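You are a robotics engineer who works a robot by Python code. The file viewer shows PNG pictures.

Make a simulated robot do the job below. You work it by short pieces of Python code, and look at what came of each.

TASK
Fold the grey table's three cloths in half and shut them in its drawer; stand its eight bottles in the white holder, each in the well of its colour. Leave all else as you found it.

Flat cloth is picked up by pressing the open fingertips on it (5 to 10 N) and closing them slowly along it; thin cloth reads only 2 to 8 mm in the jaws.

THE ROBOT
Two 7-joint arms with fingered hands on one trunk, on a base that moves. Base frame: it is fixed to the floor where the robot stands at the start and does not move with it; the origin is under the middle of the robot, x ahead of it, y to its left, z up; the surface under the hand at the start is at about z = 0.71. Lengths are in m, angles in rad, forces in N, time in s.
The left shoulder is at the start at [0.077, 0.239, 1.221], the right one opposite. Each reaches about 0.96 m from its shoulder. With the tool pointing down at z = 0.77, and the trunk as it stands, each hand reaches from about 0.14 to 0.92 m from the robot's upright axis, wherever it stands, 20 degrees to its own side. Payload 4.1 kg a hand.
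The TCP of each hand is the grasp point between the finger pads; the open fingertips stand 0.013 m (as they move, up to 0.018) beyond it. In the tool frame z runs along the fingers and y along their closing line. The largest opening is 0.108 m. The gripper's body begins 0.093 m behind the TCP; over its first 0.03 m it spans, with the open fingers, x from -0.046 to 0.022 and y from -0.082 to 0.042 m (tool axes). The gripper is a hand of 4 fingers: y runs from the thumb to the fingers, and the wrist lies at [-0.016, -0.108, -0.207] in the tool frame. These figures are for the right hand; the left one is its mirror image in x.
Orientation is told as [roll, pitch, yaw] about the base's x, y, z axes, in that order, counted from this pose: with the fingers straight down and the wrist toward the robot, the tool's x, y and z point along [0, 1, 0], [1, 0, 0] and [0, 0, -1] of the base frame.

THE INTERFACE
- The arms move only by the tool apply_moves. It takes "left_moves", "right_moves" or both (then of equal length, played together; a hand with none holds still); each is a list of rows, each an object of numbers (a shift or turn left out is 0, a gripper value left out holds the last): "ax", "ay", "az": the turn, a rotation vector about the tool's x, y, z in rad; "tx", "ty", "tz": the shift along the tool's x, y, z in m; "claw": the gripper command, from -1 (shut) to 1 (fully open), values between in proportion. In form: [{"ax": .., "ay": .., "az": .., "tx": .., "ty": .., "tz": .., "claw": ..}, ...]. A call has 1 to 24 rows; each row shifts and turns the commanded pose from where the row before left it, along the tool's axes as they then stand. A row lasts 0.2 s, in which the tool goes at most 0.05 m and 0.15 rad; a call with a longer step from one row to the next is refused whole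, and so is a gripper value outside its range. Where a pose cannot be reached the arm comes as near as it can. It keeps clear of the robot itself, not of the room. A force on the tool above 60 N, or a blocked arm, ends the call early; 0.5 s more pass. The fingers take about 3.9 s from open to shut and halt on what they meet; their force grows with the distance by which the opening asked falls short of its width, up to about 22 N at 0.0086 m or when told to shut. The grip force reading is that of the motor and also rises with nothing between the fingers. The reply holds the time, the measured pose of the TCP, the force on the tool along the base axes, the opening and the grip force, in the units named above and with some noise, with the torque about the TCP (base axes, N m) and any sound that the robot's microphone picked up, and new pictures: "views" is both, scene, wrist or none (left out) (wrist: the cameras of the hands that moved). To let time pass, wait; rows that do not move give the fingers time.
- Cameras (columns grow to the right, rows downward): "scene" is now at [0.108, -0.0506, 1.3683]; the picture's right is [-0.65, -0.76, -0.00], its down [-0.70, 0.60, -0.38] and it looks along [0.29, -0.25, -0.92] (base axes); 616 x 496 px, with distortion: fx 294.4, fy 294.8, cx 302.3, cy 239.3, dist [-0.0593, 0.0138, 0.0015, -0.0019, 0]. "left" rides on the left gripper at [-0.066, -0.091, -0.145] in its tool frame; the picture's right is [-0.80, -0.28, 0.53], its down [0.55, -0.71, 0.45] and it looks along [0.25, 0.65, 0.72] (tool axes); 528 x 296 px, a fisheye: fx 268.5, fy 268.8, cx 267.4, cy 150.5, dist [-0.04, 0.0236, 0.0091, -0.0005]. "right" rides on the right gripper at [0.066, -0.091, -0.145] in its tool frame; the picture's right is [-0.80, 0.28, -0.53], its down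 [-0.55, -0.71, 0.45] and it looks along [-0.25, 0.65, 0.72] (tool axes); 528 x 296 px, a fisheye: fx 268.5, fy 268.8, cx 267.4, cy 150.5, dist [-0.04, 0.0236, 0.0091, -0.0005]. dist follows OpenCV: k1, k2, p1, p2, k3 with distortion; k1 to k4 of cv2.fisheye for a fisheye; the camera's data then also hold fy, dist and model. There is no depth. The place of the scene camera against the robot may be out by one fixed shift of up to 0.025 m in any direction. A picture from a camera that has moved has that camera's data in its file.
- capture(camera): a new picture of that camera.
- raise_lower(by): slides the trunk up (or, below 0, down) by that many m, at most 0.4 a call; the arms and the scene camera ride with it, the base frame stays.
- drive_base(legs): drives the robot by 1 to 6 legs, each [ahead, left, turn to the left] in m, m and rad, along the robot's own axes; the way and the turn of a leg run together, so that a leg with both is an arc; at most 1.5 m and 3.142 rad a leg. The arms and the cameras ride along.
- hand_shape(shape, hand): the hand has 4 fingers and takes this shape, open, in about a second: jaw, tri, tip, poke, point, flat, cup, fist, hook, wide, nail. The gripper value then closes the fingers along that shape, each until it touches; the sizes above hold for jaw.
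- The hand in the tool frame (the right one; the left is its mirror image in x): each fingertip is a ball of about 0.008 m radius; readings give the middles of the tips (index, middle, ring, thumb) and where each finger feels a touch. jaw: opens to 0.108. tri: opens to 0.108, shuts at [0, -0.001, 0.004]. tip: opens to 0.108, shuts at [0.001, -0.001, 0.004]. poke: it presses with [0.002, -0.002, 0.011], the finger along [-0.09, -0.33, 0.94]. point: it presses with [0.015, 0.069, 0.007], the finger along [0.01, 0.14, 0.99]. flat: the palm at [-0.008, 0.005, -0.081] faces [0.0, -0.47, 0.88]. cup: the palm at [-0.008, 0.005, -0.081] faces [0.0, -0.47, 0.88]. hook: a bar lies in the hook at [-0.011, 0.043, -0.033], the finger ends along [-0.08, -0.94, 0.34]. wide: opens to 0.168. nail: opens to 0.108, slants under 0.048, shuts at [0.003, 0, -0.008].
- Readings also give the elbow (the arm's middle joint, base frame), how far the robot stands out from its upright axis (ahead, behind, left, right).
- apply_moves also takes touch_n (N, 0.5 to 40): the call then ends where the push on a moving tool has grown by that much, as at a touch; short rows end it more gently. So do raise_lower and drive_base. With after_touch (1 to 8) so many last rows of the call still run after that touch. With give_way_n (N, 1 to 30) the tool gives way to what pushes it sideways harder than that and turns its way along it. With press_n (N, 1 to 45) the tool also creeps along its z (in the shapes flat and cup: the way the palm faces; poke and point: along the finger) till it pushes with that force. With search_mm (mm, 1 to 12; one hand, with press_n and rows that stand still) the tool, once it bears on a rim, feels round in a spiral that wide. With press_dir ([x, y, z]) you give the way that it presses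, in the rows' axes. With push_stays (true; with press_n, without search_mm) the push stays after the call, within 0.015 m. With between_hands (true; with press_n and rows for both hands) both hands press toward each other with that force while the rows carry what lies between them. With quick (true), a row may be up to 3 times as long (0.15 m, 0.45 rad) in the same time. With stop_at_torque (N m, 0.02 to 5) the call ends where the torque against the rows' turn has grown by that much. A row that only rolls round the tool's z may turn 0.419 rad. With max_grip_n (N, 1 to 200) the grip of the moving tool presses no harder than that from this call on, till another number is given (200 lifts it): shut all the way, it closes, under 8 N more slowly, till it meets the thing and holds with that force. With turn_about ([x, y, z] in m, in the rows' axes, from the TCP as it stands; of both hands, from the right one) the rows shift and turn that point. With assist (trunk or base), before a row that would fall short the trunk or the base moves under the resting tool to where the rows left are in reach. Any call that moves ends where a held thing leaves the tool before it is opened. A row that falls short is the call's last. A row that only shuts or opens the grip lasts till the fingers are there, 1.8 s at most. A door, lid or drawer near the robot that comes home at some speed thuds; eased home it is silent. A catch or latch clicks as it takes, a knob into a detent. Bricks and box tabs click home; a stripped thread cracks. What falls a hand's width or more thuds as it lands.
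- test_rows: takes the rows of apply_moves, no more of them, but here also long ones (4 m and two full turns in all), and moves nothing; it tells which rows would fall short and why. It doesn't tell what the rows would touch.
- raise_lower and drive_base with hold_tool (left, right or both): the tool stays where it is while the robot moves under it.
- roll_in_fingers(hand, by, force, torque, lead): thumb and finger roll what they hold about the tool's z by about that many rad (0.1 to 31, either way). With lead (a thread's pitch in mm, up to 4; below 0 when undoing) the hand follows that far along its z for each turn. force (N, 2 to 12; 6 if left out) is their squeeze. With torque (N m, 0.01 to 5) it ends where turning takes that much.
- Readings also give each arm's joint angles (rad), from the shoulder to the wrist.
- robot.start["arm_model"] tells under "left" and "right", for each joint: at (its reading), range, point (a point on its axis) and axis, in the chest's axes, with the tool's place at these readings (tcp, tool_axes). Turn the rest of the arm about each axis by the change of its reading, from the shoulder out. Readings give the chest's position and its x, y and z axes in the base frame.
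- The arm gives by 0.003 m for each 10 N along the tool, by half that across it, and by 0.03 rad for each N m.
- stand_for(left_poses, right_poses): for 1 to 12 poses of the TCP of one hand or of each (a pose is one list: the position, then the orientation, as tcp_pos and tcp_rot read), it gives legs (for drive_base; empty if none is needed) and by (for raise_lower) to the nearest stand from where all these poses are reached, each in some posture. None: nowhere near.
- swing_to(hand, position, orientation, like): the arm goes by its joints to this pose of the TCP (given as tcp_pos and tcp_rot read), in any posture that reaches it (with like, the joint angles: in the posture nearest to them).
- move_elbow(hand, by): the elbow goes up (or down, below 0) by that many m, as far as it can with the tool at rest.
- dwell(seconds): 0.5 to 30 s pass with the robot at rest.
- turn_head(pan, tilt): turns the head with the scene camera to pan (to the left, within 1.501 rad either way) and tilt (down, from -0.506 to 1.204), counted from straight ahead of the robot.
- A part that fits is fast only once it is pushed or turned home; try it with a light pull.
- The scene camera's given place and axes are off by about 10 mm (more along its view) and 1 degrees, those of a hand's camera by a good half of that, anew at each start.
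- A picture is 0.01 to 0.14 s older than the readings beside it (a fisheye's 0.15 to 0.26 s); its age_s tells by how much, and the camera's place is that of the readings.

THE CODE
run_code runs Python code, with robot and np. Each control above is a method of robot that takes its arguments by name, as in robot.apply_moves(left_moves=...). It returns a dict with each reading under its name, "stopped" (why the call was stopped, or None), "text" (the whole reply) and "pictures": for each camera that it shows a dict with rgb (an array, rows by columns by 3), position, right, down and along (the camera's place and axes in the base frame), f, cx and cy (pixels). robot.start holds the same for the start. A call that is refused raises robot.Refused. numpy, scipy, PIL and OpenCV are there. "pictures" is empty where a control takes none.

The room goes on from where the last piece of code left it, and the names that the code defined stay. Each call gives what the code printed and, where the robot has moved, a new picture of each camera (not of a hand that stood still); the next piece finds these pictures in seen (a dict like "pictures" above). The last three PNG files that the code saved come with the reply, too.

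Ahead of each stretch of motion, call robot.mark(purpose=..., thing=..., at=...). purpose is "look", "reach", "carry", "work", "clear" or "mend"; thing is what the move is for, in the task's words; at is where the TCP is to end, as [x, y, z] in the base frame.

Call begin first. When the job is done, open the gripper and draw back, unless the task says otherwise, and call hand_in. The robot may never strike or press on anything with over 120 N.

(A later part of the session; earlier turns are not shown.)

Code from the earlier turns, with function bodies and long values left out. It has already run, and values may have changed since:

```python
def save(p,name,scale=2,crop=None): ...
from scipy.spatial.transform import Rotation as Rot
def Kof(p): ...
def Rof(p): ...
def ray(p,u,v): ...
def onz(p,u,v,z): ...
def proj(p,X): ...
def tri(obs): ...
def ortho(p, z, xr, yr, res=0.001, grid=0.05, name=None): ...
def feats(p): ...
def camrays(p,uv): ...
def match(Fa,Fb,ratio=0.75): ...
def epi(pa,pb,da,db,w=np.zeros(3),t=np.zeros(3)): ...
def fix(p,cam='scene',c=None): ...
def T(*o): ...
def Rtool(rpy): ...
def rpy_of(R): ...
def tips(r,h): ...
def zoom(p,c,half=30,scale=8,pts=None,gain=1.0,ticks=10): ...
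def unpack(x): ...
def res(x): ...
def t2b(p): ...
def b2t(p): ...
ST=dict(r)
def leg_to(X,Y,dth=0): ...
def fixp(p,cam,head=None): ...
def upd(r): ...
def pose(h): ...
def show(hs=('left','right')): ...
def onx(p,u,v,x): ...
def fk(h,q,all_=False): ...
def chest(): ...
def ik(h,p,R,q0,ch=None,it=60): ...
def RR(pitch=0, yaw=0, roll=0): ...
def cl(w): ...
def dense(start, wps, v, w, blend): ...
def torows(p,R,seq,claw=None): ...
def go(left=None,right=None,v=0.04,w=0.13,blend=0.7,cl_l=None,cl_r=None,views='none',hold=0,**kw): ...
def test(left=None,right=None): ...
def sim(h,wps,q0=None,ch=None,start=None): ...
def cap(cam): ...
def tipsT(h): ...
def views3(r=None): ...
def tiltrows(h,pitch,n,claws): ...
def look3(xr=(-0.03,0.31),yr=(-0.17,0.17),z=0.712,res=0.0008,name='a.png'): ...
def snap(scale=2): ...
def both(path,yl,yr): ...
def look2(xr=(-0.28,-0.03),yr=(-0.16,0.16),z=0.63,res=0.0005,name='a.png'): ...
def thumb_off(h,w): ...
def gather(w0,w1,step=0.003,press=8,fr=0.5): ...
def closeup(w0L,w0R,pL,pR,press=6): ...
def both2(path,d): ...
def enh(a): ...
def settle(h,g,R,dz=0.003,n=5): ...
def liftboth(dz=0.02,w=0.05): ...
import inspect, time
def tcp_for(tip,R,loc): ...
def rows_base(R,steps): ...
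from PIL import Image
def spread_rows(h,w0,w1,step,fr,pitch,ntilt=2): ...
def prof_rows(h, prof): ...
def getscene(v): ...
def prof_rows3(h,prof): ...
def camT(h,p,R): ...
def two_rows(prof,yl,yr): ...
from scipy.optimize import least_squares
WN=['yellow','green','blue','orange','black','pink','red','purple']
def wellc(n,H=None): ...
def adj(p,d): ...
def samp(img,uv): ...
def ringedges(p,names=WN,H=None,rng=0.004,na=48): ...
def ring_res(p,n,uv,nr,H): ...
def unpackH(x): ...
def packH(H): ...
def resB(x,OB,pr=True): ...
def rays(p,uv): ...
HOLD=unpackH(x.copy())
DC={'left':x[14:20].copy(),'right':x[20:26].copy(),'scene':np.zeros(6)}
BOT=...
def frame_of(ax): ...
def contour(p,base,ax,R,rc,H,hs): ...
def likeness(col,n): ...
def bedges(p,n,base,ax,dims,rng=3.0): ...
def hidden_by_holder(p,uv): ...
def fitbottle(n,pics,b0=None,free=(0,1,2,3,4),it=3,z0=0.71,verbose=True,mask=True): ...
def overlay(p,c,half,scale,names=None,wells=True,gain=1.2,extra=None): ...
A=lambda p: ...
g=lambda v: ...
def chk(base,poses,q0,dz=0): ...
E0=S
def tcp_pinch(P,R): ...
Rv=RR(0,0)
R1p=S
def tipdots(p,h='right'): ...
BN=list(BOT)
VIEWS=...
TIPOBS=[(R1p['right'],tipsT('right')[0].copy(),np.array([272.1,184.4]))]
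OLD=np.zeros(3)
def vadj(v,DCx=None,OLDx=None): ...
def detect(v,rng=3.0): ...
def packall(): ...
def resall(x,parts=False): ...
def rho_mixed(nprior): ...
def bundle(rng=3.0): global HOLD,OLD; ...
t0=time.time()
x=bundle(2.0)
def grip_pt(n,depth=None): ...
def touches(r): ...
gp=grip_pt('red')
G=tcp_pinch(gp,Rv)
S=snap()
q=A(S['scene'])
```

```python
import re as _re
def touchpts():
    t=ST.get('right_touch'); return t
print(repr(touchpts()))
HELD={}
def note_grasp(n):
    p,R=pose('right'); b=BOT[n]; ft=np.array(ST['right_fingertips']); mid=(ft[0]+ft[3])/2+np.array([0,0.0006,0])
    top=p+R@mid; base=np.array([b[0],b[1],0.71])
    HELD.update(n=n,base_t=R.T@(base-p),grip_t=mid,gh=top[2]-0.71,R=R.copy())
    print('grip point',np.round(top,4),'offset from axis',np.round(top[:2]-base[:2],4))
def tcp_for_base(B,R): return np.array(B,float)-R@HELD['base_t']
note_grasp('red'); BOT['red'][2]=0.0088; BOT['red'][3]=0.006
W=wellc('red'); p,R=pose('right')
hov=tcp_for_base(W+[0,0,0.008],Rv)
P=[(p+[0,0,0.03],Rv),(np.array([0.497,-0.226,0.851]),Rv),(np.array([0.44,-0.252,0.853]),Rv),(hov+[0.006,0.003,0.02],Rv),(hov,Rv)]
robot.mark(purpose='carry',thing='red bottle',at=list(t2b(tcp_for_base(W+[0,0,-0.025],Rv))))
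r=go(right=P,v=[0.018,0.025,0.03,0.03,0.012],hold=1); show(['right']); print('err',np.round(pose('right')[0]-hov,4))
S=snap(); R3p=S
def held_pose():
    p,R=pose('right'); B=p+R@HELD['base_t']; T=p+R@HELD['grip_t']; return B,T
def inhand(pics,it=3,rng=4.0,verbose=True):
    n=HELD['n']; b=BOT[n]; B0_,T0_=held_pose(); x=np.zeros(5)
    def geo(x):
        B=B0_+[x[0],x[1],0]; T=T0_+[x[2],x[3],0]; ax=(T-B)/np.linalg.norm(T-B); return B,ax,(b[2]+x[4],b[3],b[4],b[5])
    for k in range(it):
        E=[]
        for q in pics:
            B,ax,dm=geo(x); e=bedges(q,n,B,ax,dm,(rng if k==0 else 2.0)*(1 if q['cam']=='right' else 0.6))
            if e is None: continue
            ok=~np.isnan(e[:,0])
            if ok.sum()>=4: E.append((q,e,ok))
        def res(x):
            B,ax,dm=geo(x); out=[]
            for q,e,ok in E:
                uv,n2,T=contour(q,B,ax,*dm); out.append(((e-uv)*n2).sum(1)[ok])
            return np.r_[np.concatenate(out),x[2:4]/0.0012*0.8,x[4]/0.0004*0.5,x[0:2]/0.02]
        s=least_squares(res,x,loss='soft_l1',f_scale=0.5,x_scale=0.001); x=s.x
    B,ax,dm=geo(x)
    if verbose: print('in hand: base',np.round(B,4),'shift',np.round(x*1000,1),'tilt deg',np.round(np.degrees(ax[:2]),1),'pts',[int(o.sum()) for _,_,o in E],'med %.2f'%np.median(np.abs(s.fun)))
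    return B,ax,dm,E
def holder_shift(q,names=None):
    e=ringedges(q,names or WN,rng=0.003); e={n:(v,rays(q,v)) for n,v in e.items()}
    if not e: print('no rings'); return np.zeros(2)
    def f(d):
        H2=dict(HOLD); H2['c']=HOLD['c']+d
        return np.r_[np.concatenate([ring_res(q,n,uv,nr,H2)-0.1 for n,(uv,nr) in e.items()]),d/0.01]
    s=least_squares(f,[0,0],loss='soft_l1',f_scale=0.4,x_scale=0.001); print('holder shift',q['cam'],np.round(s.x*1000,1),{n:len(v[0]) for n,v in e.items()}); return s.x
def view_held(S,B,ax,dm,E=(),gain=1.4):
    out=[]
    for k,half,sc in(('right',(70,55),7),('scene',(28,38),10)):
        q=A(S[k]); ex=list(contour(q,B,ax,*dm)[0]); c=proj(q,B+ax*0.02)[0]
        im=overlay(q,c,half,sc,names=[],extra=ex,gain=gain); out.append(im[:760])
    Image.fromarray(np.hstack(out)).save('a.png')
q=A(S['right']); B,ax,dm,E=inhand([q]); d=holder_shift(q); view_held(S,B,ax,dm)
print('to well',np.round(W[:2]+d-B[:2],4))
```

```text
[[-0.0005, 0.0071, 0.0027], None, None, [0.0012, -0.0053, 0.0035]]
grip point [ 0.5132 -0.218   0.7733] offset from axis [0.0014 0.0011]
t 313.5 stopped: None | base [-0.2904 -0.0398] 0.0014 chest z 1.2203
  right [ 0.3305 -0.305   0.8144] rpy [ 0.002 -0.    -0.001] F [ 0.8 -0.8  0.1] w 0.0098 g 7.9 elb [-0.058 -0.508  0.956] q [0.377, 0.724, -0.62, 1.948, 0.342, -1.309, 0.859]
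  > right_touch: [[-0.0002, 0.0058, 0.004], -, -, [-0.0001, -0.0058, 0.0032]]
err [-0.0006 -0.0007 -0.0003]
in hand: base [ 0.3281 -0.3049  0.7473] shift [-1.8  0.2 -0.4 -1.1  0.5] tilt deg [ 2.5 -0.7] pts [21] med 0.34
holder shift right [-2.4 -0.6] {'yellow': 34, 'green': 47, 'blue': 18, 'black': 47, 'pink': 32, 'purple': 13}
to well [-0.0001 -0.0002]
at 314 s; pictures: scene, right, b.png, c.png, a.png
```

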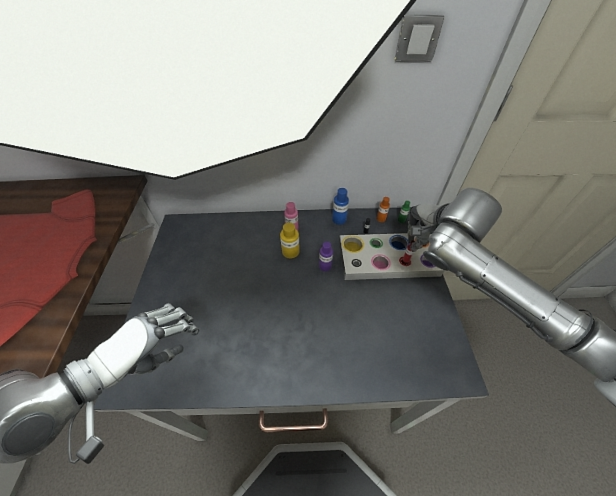

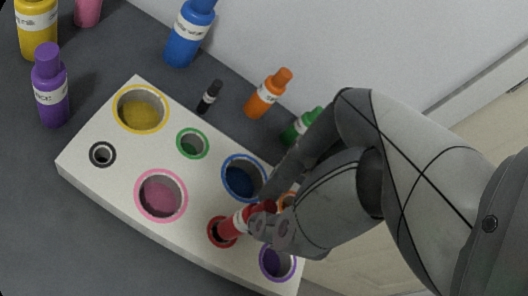

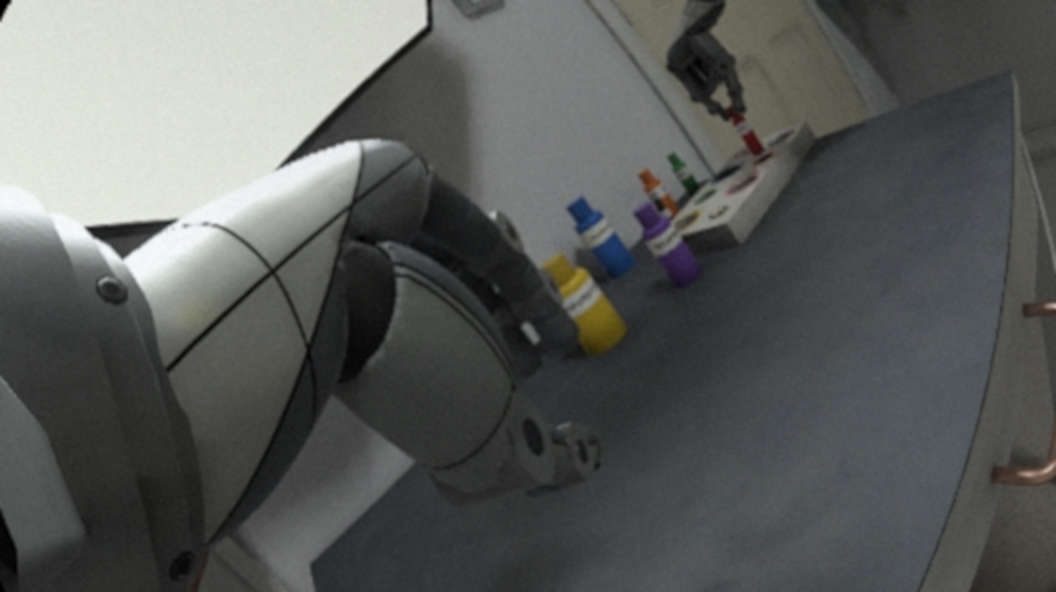

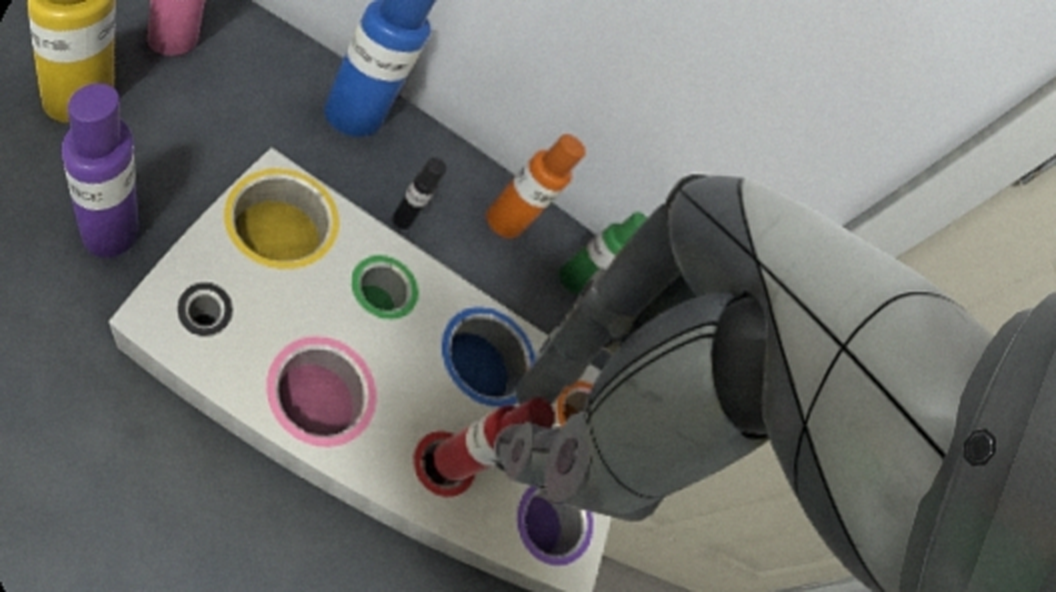

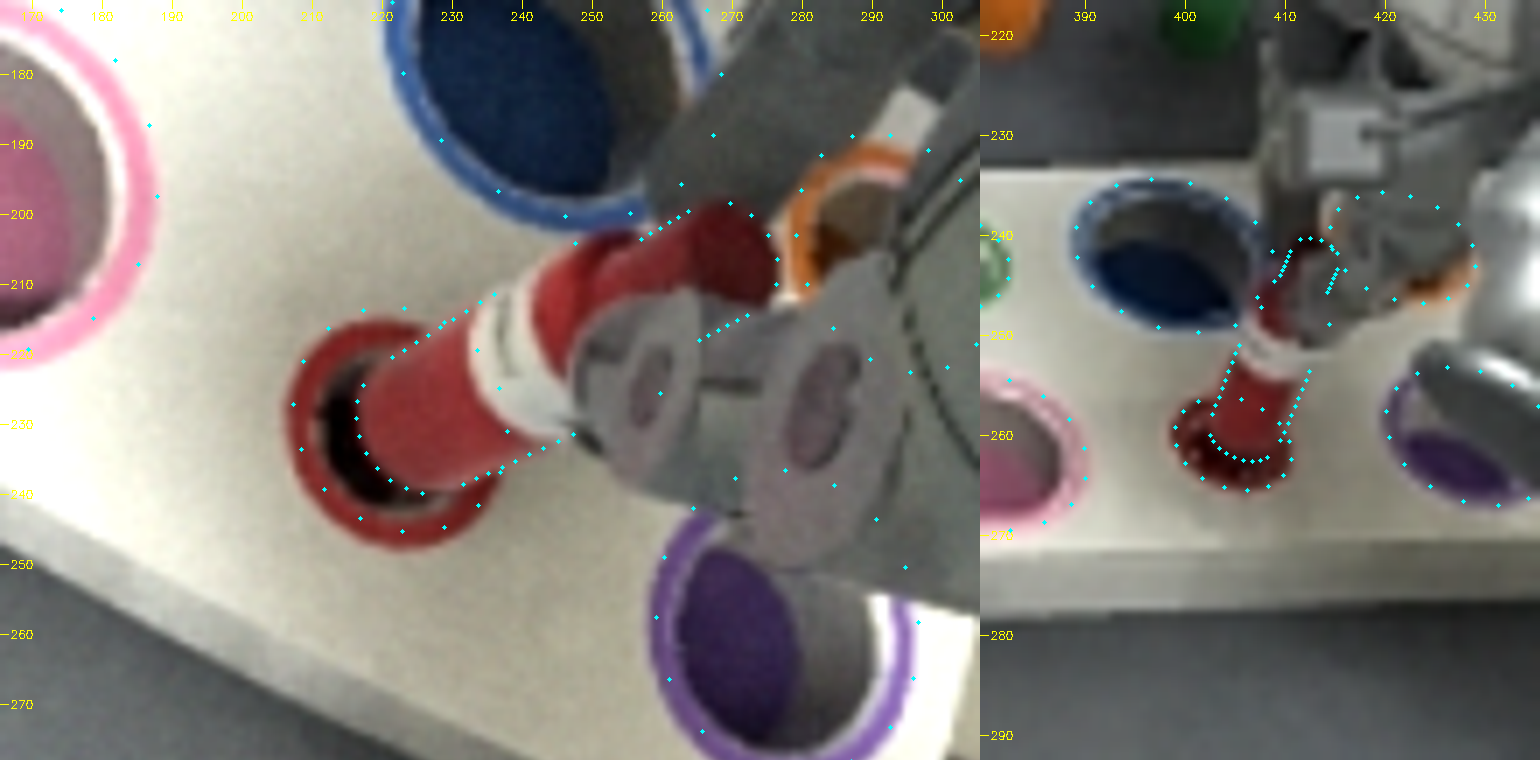

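```python
def depth_from(q,n,u,v,d=np.zeros(2)):
    c=wellc(n)[:2]+d; rr=HOLD['R'][n]-0.0055; dv=ray(q,u,v); o=np.array(q['position']); zs=np.linspace(0.735,0.70,351)
    P=o+np.outer((zs-o[2])/dv[2],dv); e=np.linalg.norm(P[:,:2]-c,axis=1)-rr; i=np.where((e[:-1]<0)&(e[1:]>=0))[0]
    return zs[i] if len(i) else None
print(depth_from(q,'pink',175.5,200,d),depth_from(q,'blue',253,190,d),depth_from(q,'purple',279.5,263,d))
def insert(B,ax,d,zf,first=0.013,fr=0.7,touch=5):
    n=HELD['n']; p,R=pose('right'); W=wellc(n); e=np.r_[W[:2]+d-B[:2],0]; lean=np.r_[-ax[:2]*HELD['gh']*fr,0]
    h0=B[2]-W[2]; tot=B[2]-zf
    pts=[p+e+[0,0,-(h0-0.004)]]+[p+e+[0,0,-(h0-0.0)]]
    s=h0
    while s<tot+0.002:
        s+=0.004 if s<tot-0.006 else 0.002; f=np.clip((s-h0-0.005)/(tot-h0-0.008),0,1); pts.append(p+e+lean*f+[0,0,-s])
    r=upd(robot.apply_moves(right_moves=torows(p,R,[(x_,R) for x_ in pts]),touch_n=touch)); show(['right'])
    print('foot z %.4f'%held_pose()[0][2]); return r
r=insert(B,ax,d,0.7135)
S=snap(); R4p=S
```

```text
[0.7178] [0.7155] [0.7161]
t 316.0 stopped: stopped in row 10 (right hand): the force on the tool changed by as much as was asked; the commanded pose now lies on the row's line, as far along as the tool got | base [-0.2904 -0.0398] 0.0014 chest z 1.2197
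  right [ 0.329  -0.3045  0.785 ] rpy [ 0.002 -0.    -0.001] F [ 1.3 -0.9  0.7] w 0.0098 g 8.0 elb [-0.065 -0.504  0.948] q [0.354, 0.71, -0.649, 1.895, 0.304, -1.241, 0.866]
  > right_touch: [[0.0003, 0.006, 0.0038], -, -, [0.0007, -0.0056, 0.0031]]
  > stopped in row 10 (right hand): the force on the tool changed by as much as was asked; the commanded pose now lies on the row's line, as far along as the tool got
foot z 0.7179
at 316 s; pictures: scene, right, b.png, c.png
```

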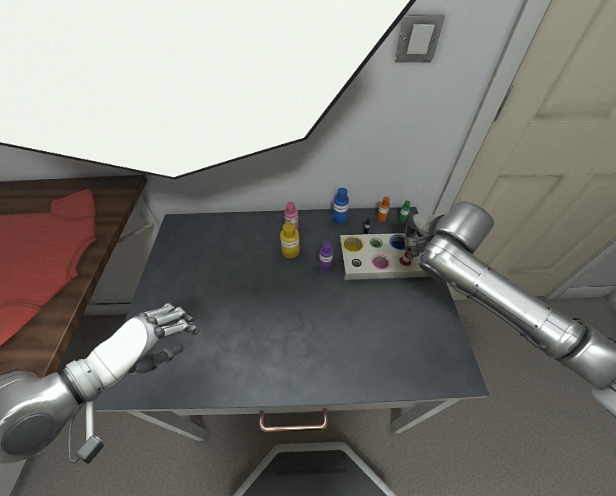

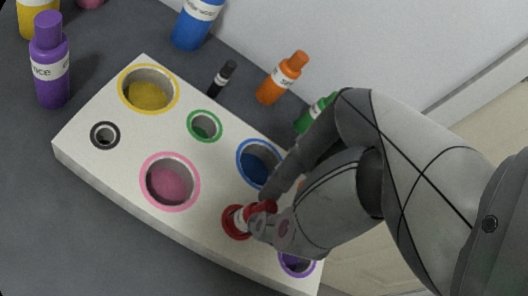

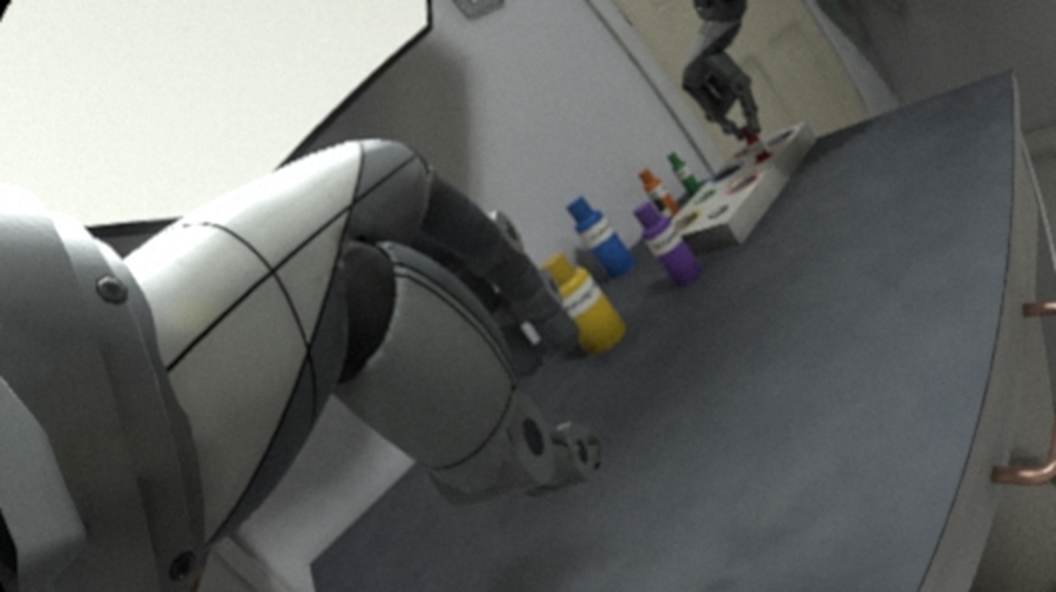

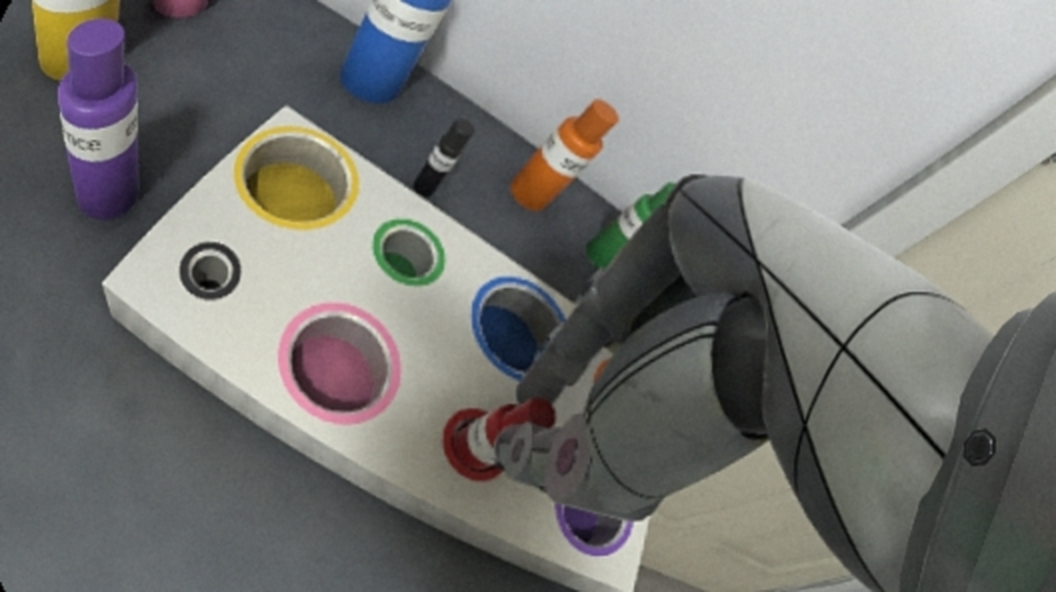

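```python
PLACED={}
def goto_hover(n,R,via,v,w_open,first=None,up=0.014):
    b=BOT[n]; hov=tcp_pinch([b[0],b[1],0.71+b[4]+up],R)
    robot.mark(purpose='reach',thing=n+' bottle',at=list(t2b(tcp_pinch(grip_pt(n),R))))
    r=go(right=via+[(hov,R)],v=v,cl_r=cl(w_open),hold=1); show(['right']); return r
def release(w_open,rise=0.024,R2=None):
    n=HELD['n']; p,R=pose('right'); PLACED[n]=held_pose()[0]
    robot.mark(purpose='clear',thing=n+' bottle',at=list(t2b(p+[0,0,rise])))
    seq=[(p,R)]*3+[(p+[0,0,z_*rise],R) for z_ in(0.15,0.5,1.0)]
    r=upd(robot.apply_moves(right_moves=torows(p,R,seq,cl(w_open)))); return r
def measure(n,S,rng=4.0,gain=1.6):
    q=A(S['right']); b=np.array(BOT[n]); b0=b.copy()
    for k in range(3):
        e=bedges(q,n,np.array([b[0],b[1],0.71]),[0,0,1],b[2:6],rng if k==0 else 2.2); ok=~np.isnan(e[:,0])
        if b[0]>0.43 and ok.any(): ok[ok]&=~hidden_by_holder(q,e[ok])
        if ok.sum()<5: print('few edges',ok.sum()); break
        def res(x):
            uv,n2,T=contour(q,np.array([x[0],x[1],0.71]),[0,0,1],x[2],x[3],x[4],0.79*x[4])
            return np.r_[((e-uv)*n2).sum(1)[ok],(x[:2]-b0[:2])/0.003,(x[2:4]-b0[2:4])/0.0004*0.6,(x[4]-b0[4])/0.0006]
        s=least_squares(res,b[:5],loss='soft_l1',f_scale=0.6,x_scale=0.001); b[:5]=s.x; b[5]=0.79*b[4]
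    print(n,'measured',np.round(b,4),'change mm',np.round((b-b0)[:5]*1000,1),'pts',ok.sum())
    ex=list(contour(q,np.array([b[0],b[1],0.71]),[0,0,1],*b[2:6])[0])
    Image.fromarray(overlay(q,proj(q,[b[0],b[1],0.71+0.6*b[4]])[0],(75,60),7,names=[],extra=ex+tipdots(q),gain=gain)).save('a.png'); return b
release(0.024)
goto_hover('black',Rv,[(np.array([0.36,-0.286,0.822]),Rv),(np.array([0.455,-0.229,0.805]),Rv)],[0.025,0.035,0.012],0.028)
S=snap(); K1p=S; bm=measure('black',S,gain=2.2)
```

```text
t 320.9 stopped: None | base [-0.2904 -0.0398] 0.0024 chest z 1.2196
  right [ 0.4658 -0.2233  0.781 ] rpy [ 0.002  0.002 -0.001] F [-0.4 -0.8  0.6] w 0.0264 g 0.1 elb [ 0.053 -0.396  0.969] q [0.688, 0.456, -0.724, 1.374, 0.335, -1.14, 0.806]
black measured [ 0.4653 -0.2243  0.0065  0.0057  0.0536  0.0423] change mm [0.1 0.1 0.2 0.1 0.1] pts 18
at 321 s; pictures: scene, right, b.png, c.png, a.png
```

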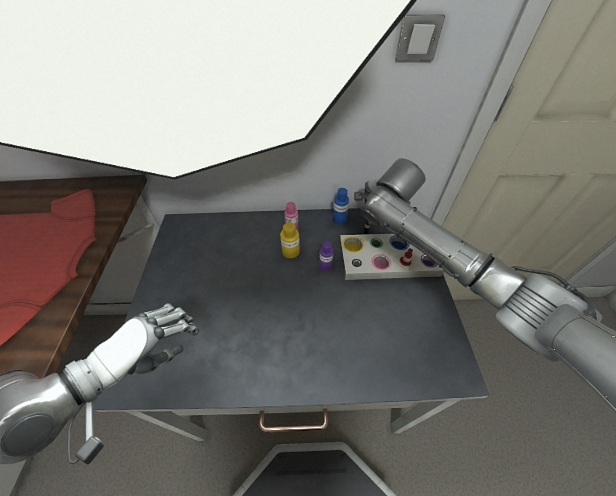

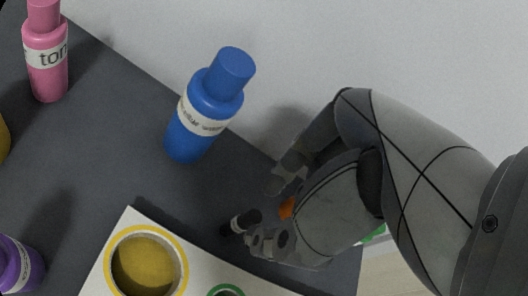

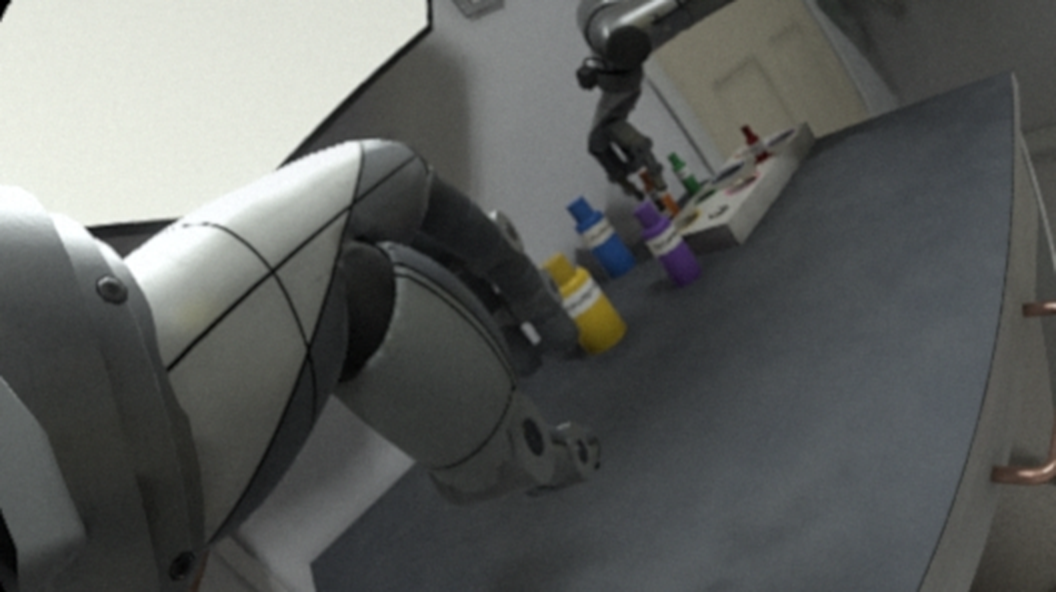

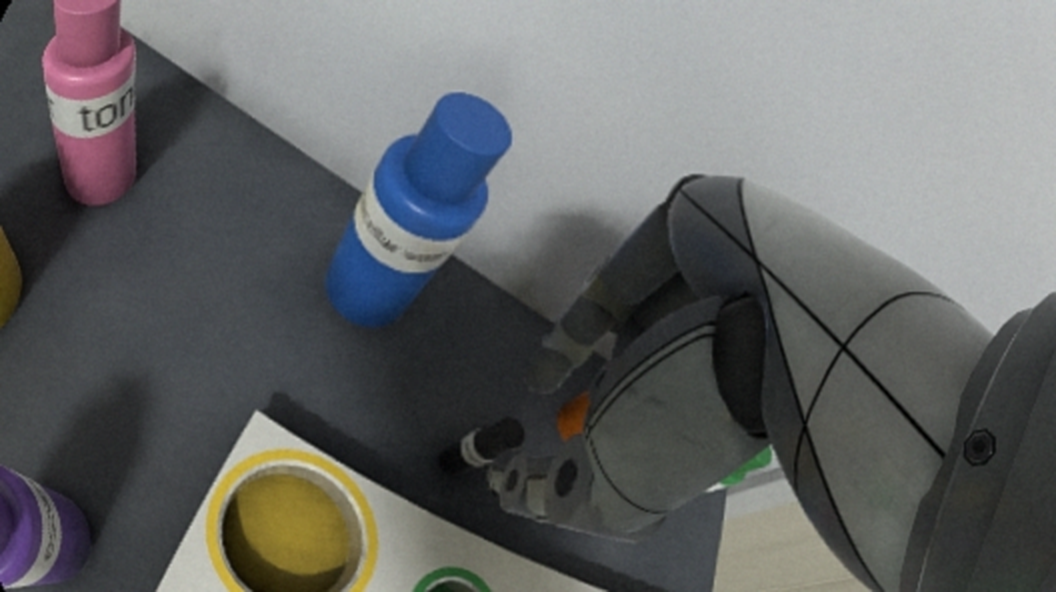

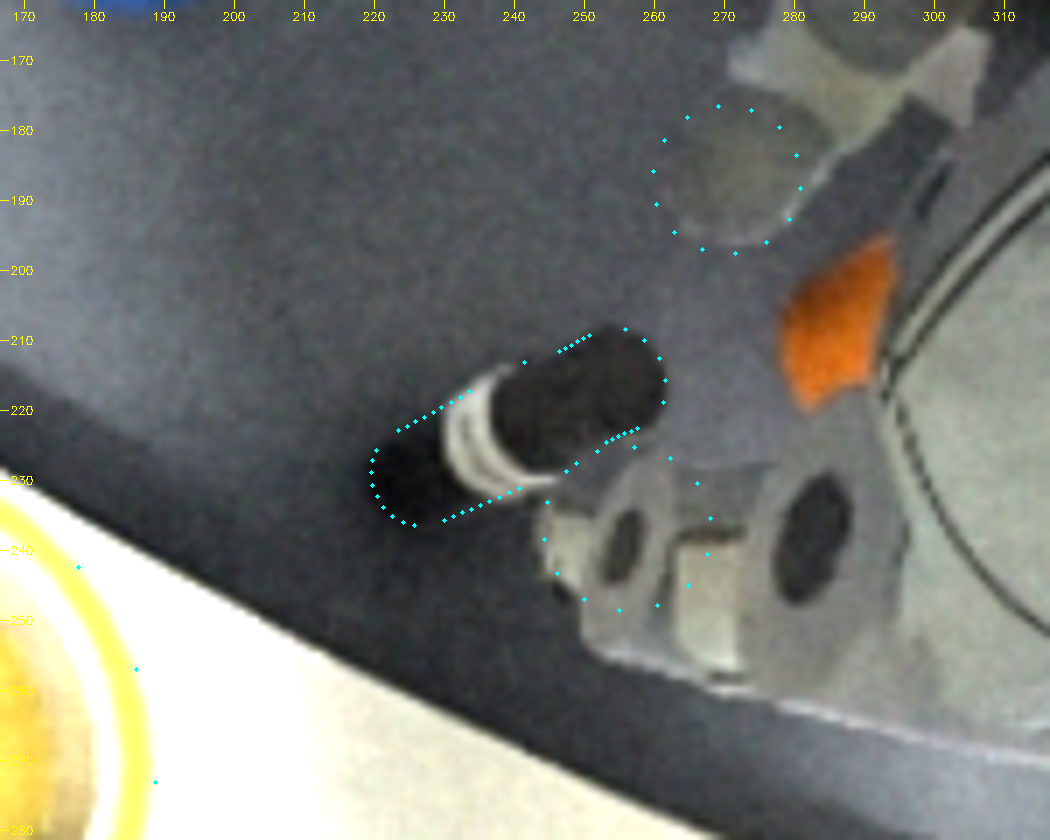

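```python
BOT['black']=bm; PC=np.array([0.0003,0.0002,0.004])
def grasp(n,R,w_pre,force=8,depth=None):
    G=tcp_pinch(grip_pt(n,depth),R); p,_=pose('right')
    r=go(right=[(np.r_[G[:2],(G[2]+p[2])/2+0.003],R),(G,R)],v=0.009,blend=0.5,cl_r=cl(w_pre)); e=pose('right')[0]-G; print('err',np.round(e,4),'F',np.round(ST['right_ft_force'],1))
    if np.linalg.norm(e)>0.0025 or r['stopped']: show(['right']); raise RuntimeError('off the grip point')
    r=upd(robot.apply_moves(right_moves=[dict(claw=-1.0)],max_grip_n=force))
    if ST['right_finger_force']<0.7*force: r=upd(robot.apply_moves(right_moves=[dict(claw=-1.0)]))
    show(['right']); t=ST.get('right_touch')
    if abs(ST['right_gripper_width']-2*BOT[n][3])>0.004 or not t or t[0] is None or t[3] is None: raise RuntimeError('grip is not as expected')
    note_grasp(n)
DW=np.array([-0.0008,-0.0003,0])
def carry(n,via,v,R,h=0.008):
    W=wellc(n)+DW; hov=tcp_for_base(W+[0,0,h],R)
    robot.mark(purpose='carry',thing=n+' bottle',at=list(t2b(tcp_for_base(W+[0,0,-0.023],R))))
    r=go(right=[(tcp_for_base(b_,R_),R_) for b_,R_ in via]+[(hov,R)],v=v,hold=1); show(['right']); return r
def check_hover(S,gain=1.4,skip=()):
    q=A(S['right']); B,ax,dm,E=inhand([q]); d=holder_shift(q,[w for w in WN if w not in skip]); view_held(S,B,ax,dm,gain=gain)
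    print('to well',np.round(wellc(HELD['n'])[:2]+d-B[:2],4)); return B,ax,d
grasp('black',Rv,0.023,8,depth=0.0075)
b=BOT['black']; W=wellc('black')
carry('black',[((b[0],b[1],0.742),Rv),((b[0]-0.012,b[1]+0.004,0.765),Rv),((W[0]+0.012,W[1]-0.004,0.763),Rv)],[0.018,0.022,0.03,0.012],Rv)
S=snap(); K2p=S; B,ax,d=check_hover(S,skip=('black','red'))
```

```text
err [ 0.0002 -0.0002  0.0001] F [-0.2 -0.3  2.1]
t 323.7 stopped: None | base [-0.2904 -0.0398] 0.0014 chest z 1.2203
  right [ 0.4652 -0.225   0.76  ] rpy [ 0.002  0.002 -0.001] F [0.2 0.3 1.7] w 0.0075 g 7.8 elb [ 0.05  -0.394  0.965] q [0.677, 0.449, -0.749, 1.328, 0.325, -1.086, 0.82]
  > right_touch: [[0.0014, 0.0055, 0.0045], -, -, [0.0003, -0.007, 0.0034]]
grip point [ 0.4637 -0.2246  0.7568] offset from axis [-0.0016 -0.0003]
t 326.6 stopped: None | base [-0.2904 -0.0398] 0.0014 chest z 1.2199
  right [ 0.3292 -0.1737  0.7973] rpy [ 0.002 -0.004 -0.001] F [ 0.4 -1.7  1.4] w 0.0075 g 7.6 elb [-0.018 -0.42   0.922] q [0.471, 0.482, -0.785, 1.871, 0.15, -1.431, 0.979]
  > right_touch: [[0.0012, 0.005, 0.0049], -, -, [0.0009, -0.0074, 0.0028]]
in hand: base [ 0.3259 -0.1698  0.7473] shift [-3.7  3.2  1.  -0.2  0.5] tilt deg [ 3.4 -4.5] pts [27] med 0.17
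holder shift right [ 0.1 -0.3] {'blue': 10, 'orange': 46, 'pink': 14, 'purple': 13}
to well [ 0.0044 -0.0037]
at 327 s; pictures: scene, right, b.png, c.png, a.png
```

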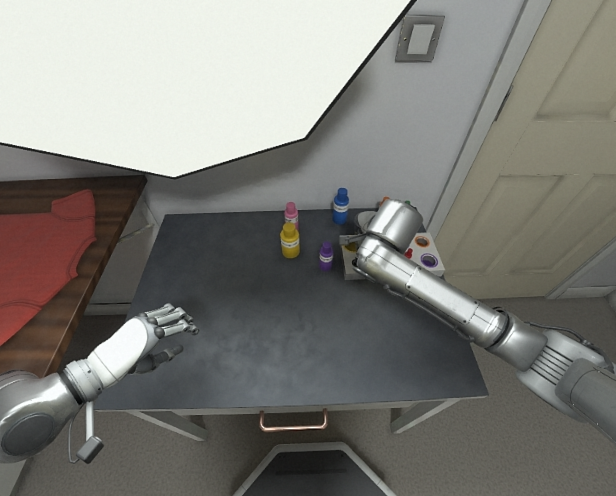

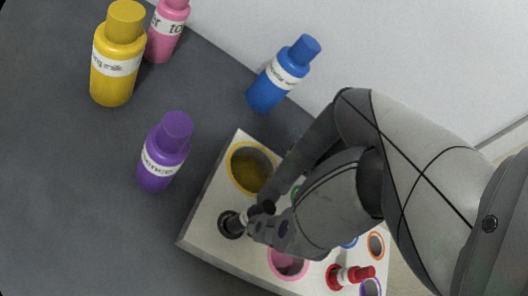

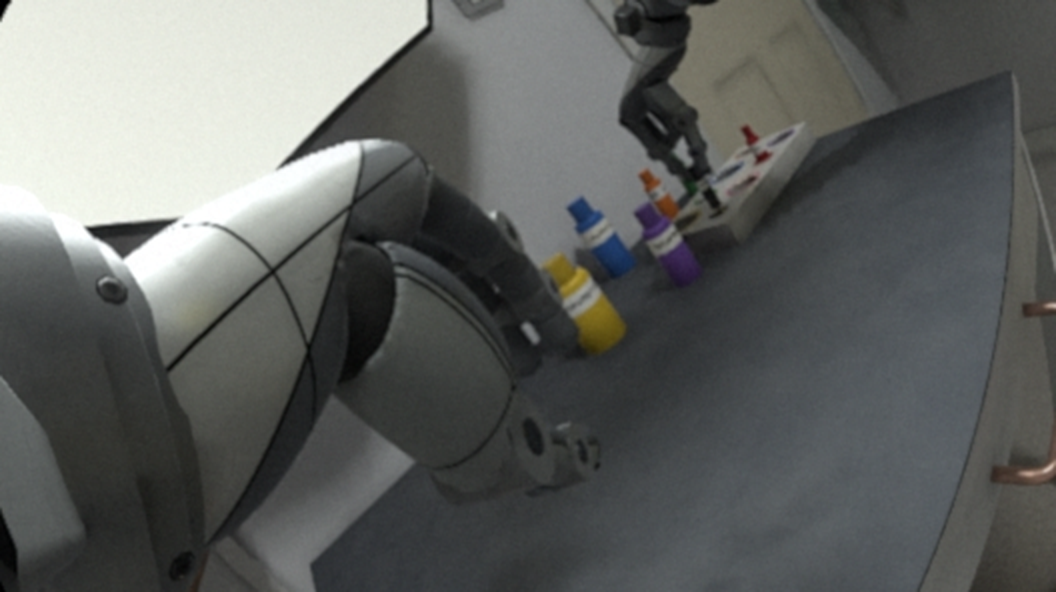

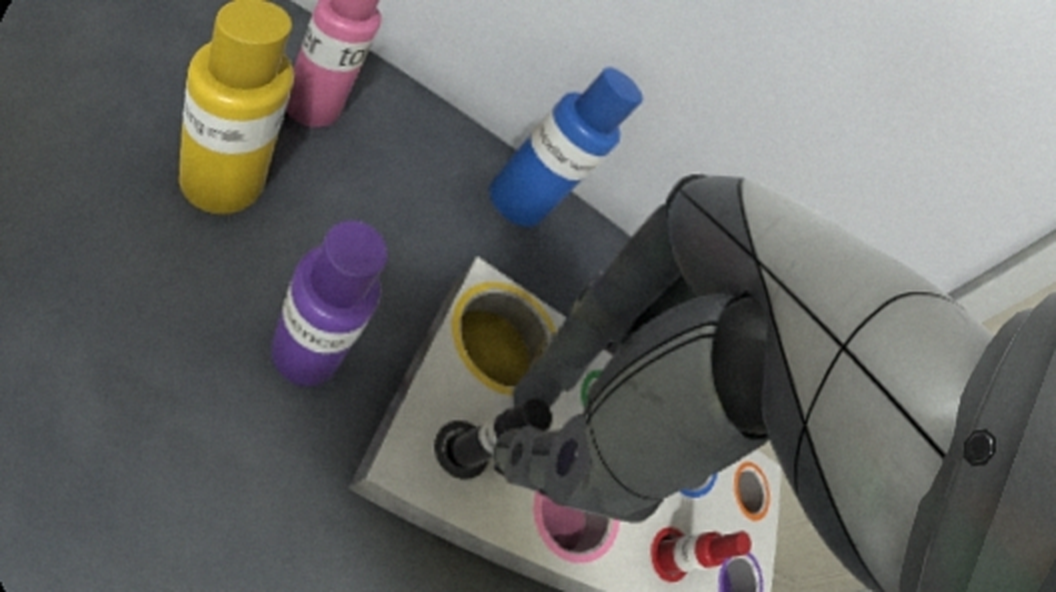

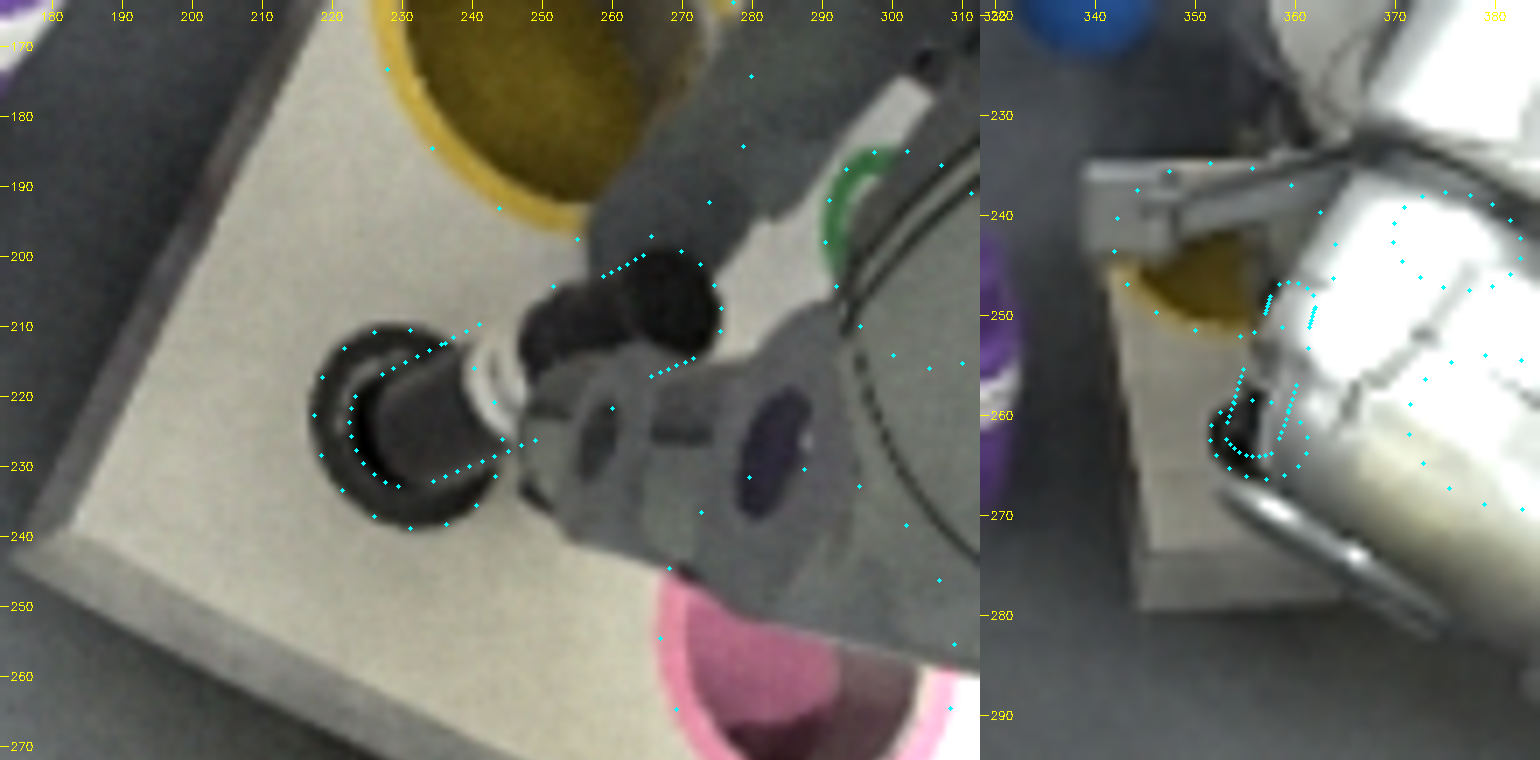

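```python
q=A(S['right']); B0_,T0_=held_pose(); ax0=(T0_-B0_)/np.linalg.norm(T0_-B0_); b=BOT['black']
caps=[np.asarray(cap('right')['rgb']).astype(float) for _ in range(5)]; qa=dict(q); qa['rgb']=np.mean(caps,0)
ex=list(contour(q,B0_,ax0,*b[2:6])[0])
Image.fromarray(np.hstack([zoom(qa,(238,220),(24,22),16,gain=3.0,ticks=5),overlay(qa,(238,220),(24,22),16,names=[],extra=ex,gain=2.0)])).save('a.png')
print(B0_,np.degrees(ax0))
qa2=dict(qa); print(holder_shift(qa2,['black']),holder_shift(qa2,['yellow']),holder_shift(qa2,['pink']))
```

```text
[ 0.3296 -0.173   0.7473] [-2.3431 -0.3175 57.247 ]
holder shift right [-0.2  0.6] {'black': 42}
holder shift right [0.1 0.3] {'yellow': 8}
holder shift right [-0.1 -0.5] {'pink': 13}
[-0.0002  0.0006] [0.0001 0.0003] [-0.0001 -0.0005]
at 327 s; pictures: a.png
```

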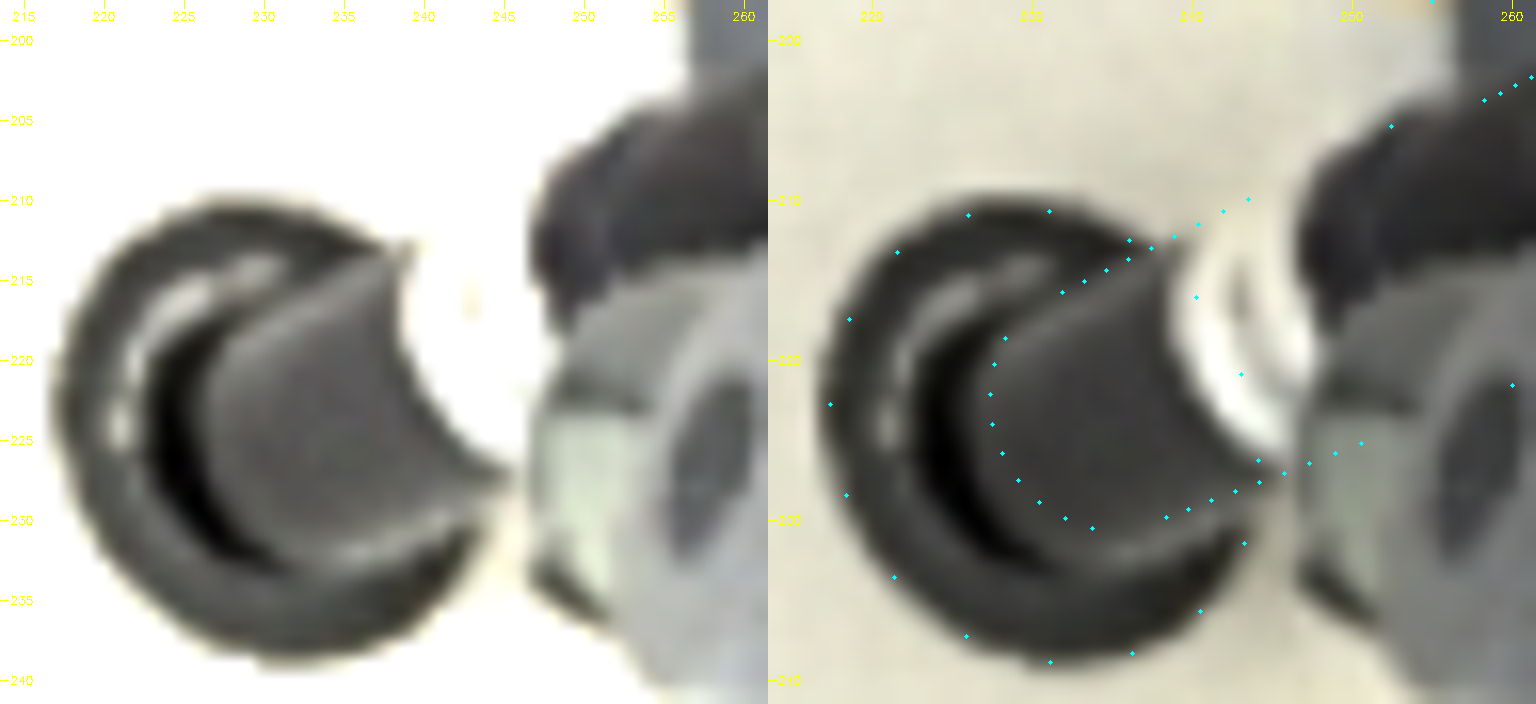

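```python
u,v=proj(q,B0_)[0]; B=onz(q,u-1.1,v+1.3,B0_[2]); T=T0_+[0.0008,0,0]; ax=(T-B)/np.linalg.norm(T-B); d=np.array([-0.0002,0.0006])
print(B,np.degrees(ax[:2]),'to well',np.round(wellc('black')[:2]+d-B[:2],4))
r=insert(B,ax,d,0.7165)
S=snap(); K3p=S
q=A(S['right']); Image.fromarray(overlay(q,(250,215),(60,45),8,names=[],gain=1.8)).save('a.png')
```

```text
[ 0.328  -0.1726  0.7473] [ 0.5876 -0.8922] to well [ 0.002  -0.0001]
t 329.3 stopped: stopped in row 10 (right hand): the force on the tool changed by as much as was asked; the commanded pose now lies on the row's line, as far along as the tool got | base [-0.2904 -0.0398] 0.0014 chest z 1.2198
  right [ 0.3308 -0.1738  0.7675] rpy [ 0.    -0.004 -0.001] F [-0.  -1.3  1. ] w 0.0084 g 7.4 elb [-0.027 -0.415  0.914] q [0.445, 0.466, -0.799, 1.803, 0.115, -1.354, 0.981]
  > right_touch: [[0.0002, 0.0039, 0.0049], -, -, [0.0007, -0.0081, 0.0034]]
  > stopped in row 10 (right hand): the force on the tool changed by as much as was asked; the commanded pose now lies on the row's line, as far along as the tool got
foot z 0.7175
at 329 s; pictures: scene, right, b.png, c.png, a.png
```

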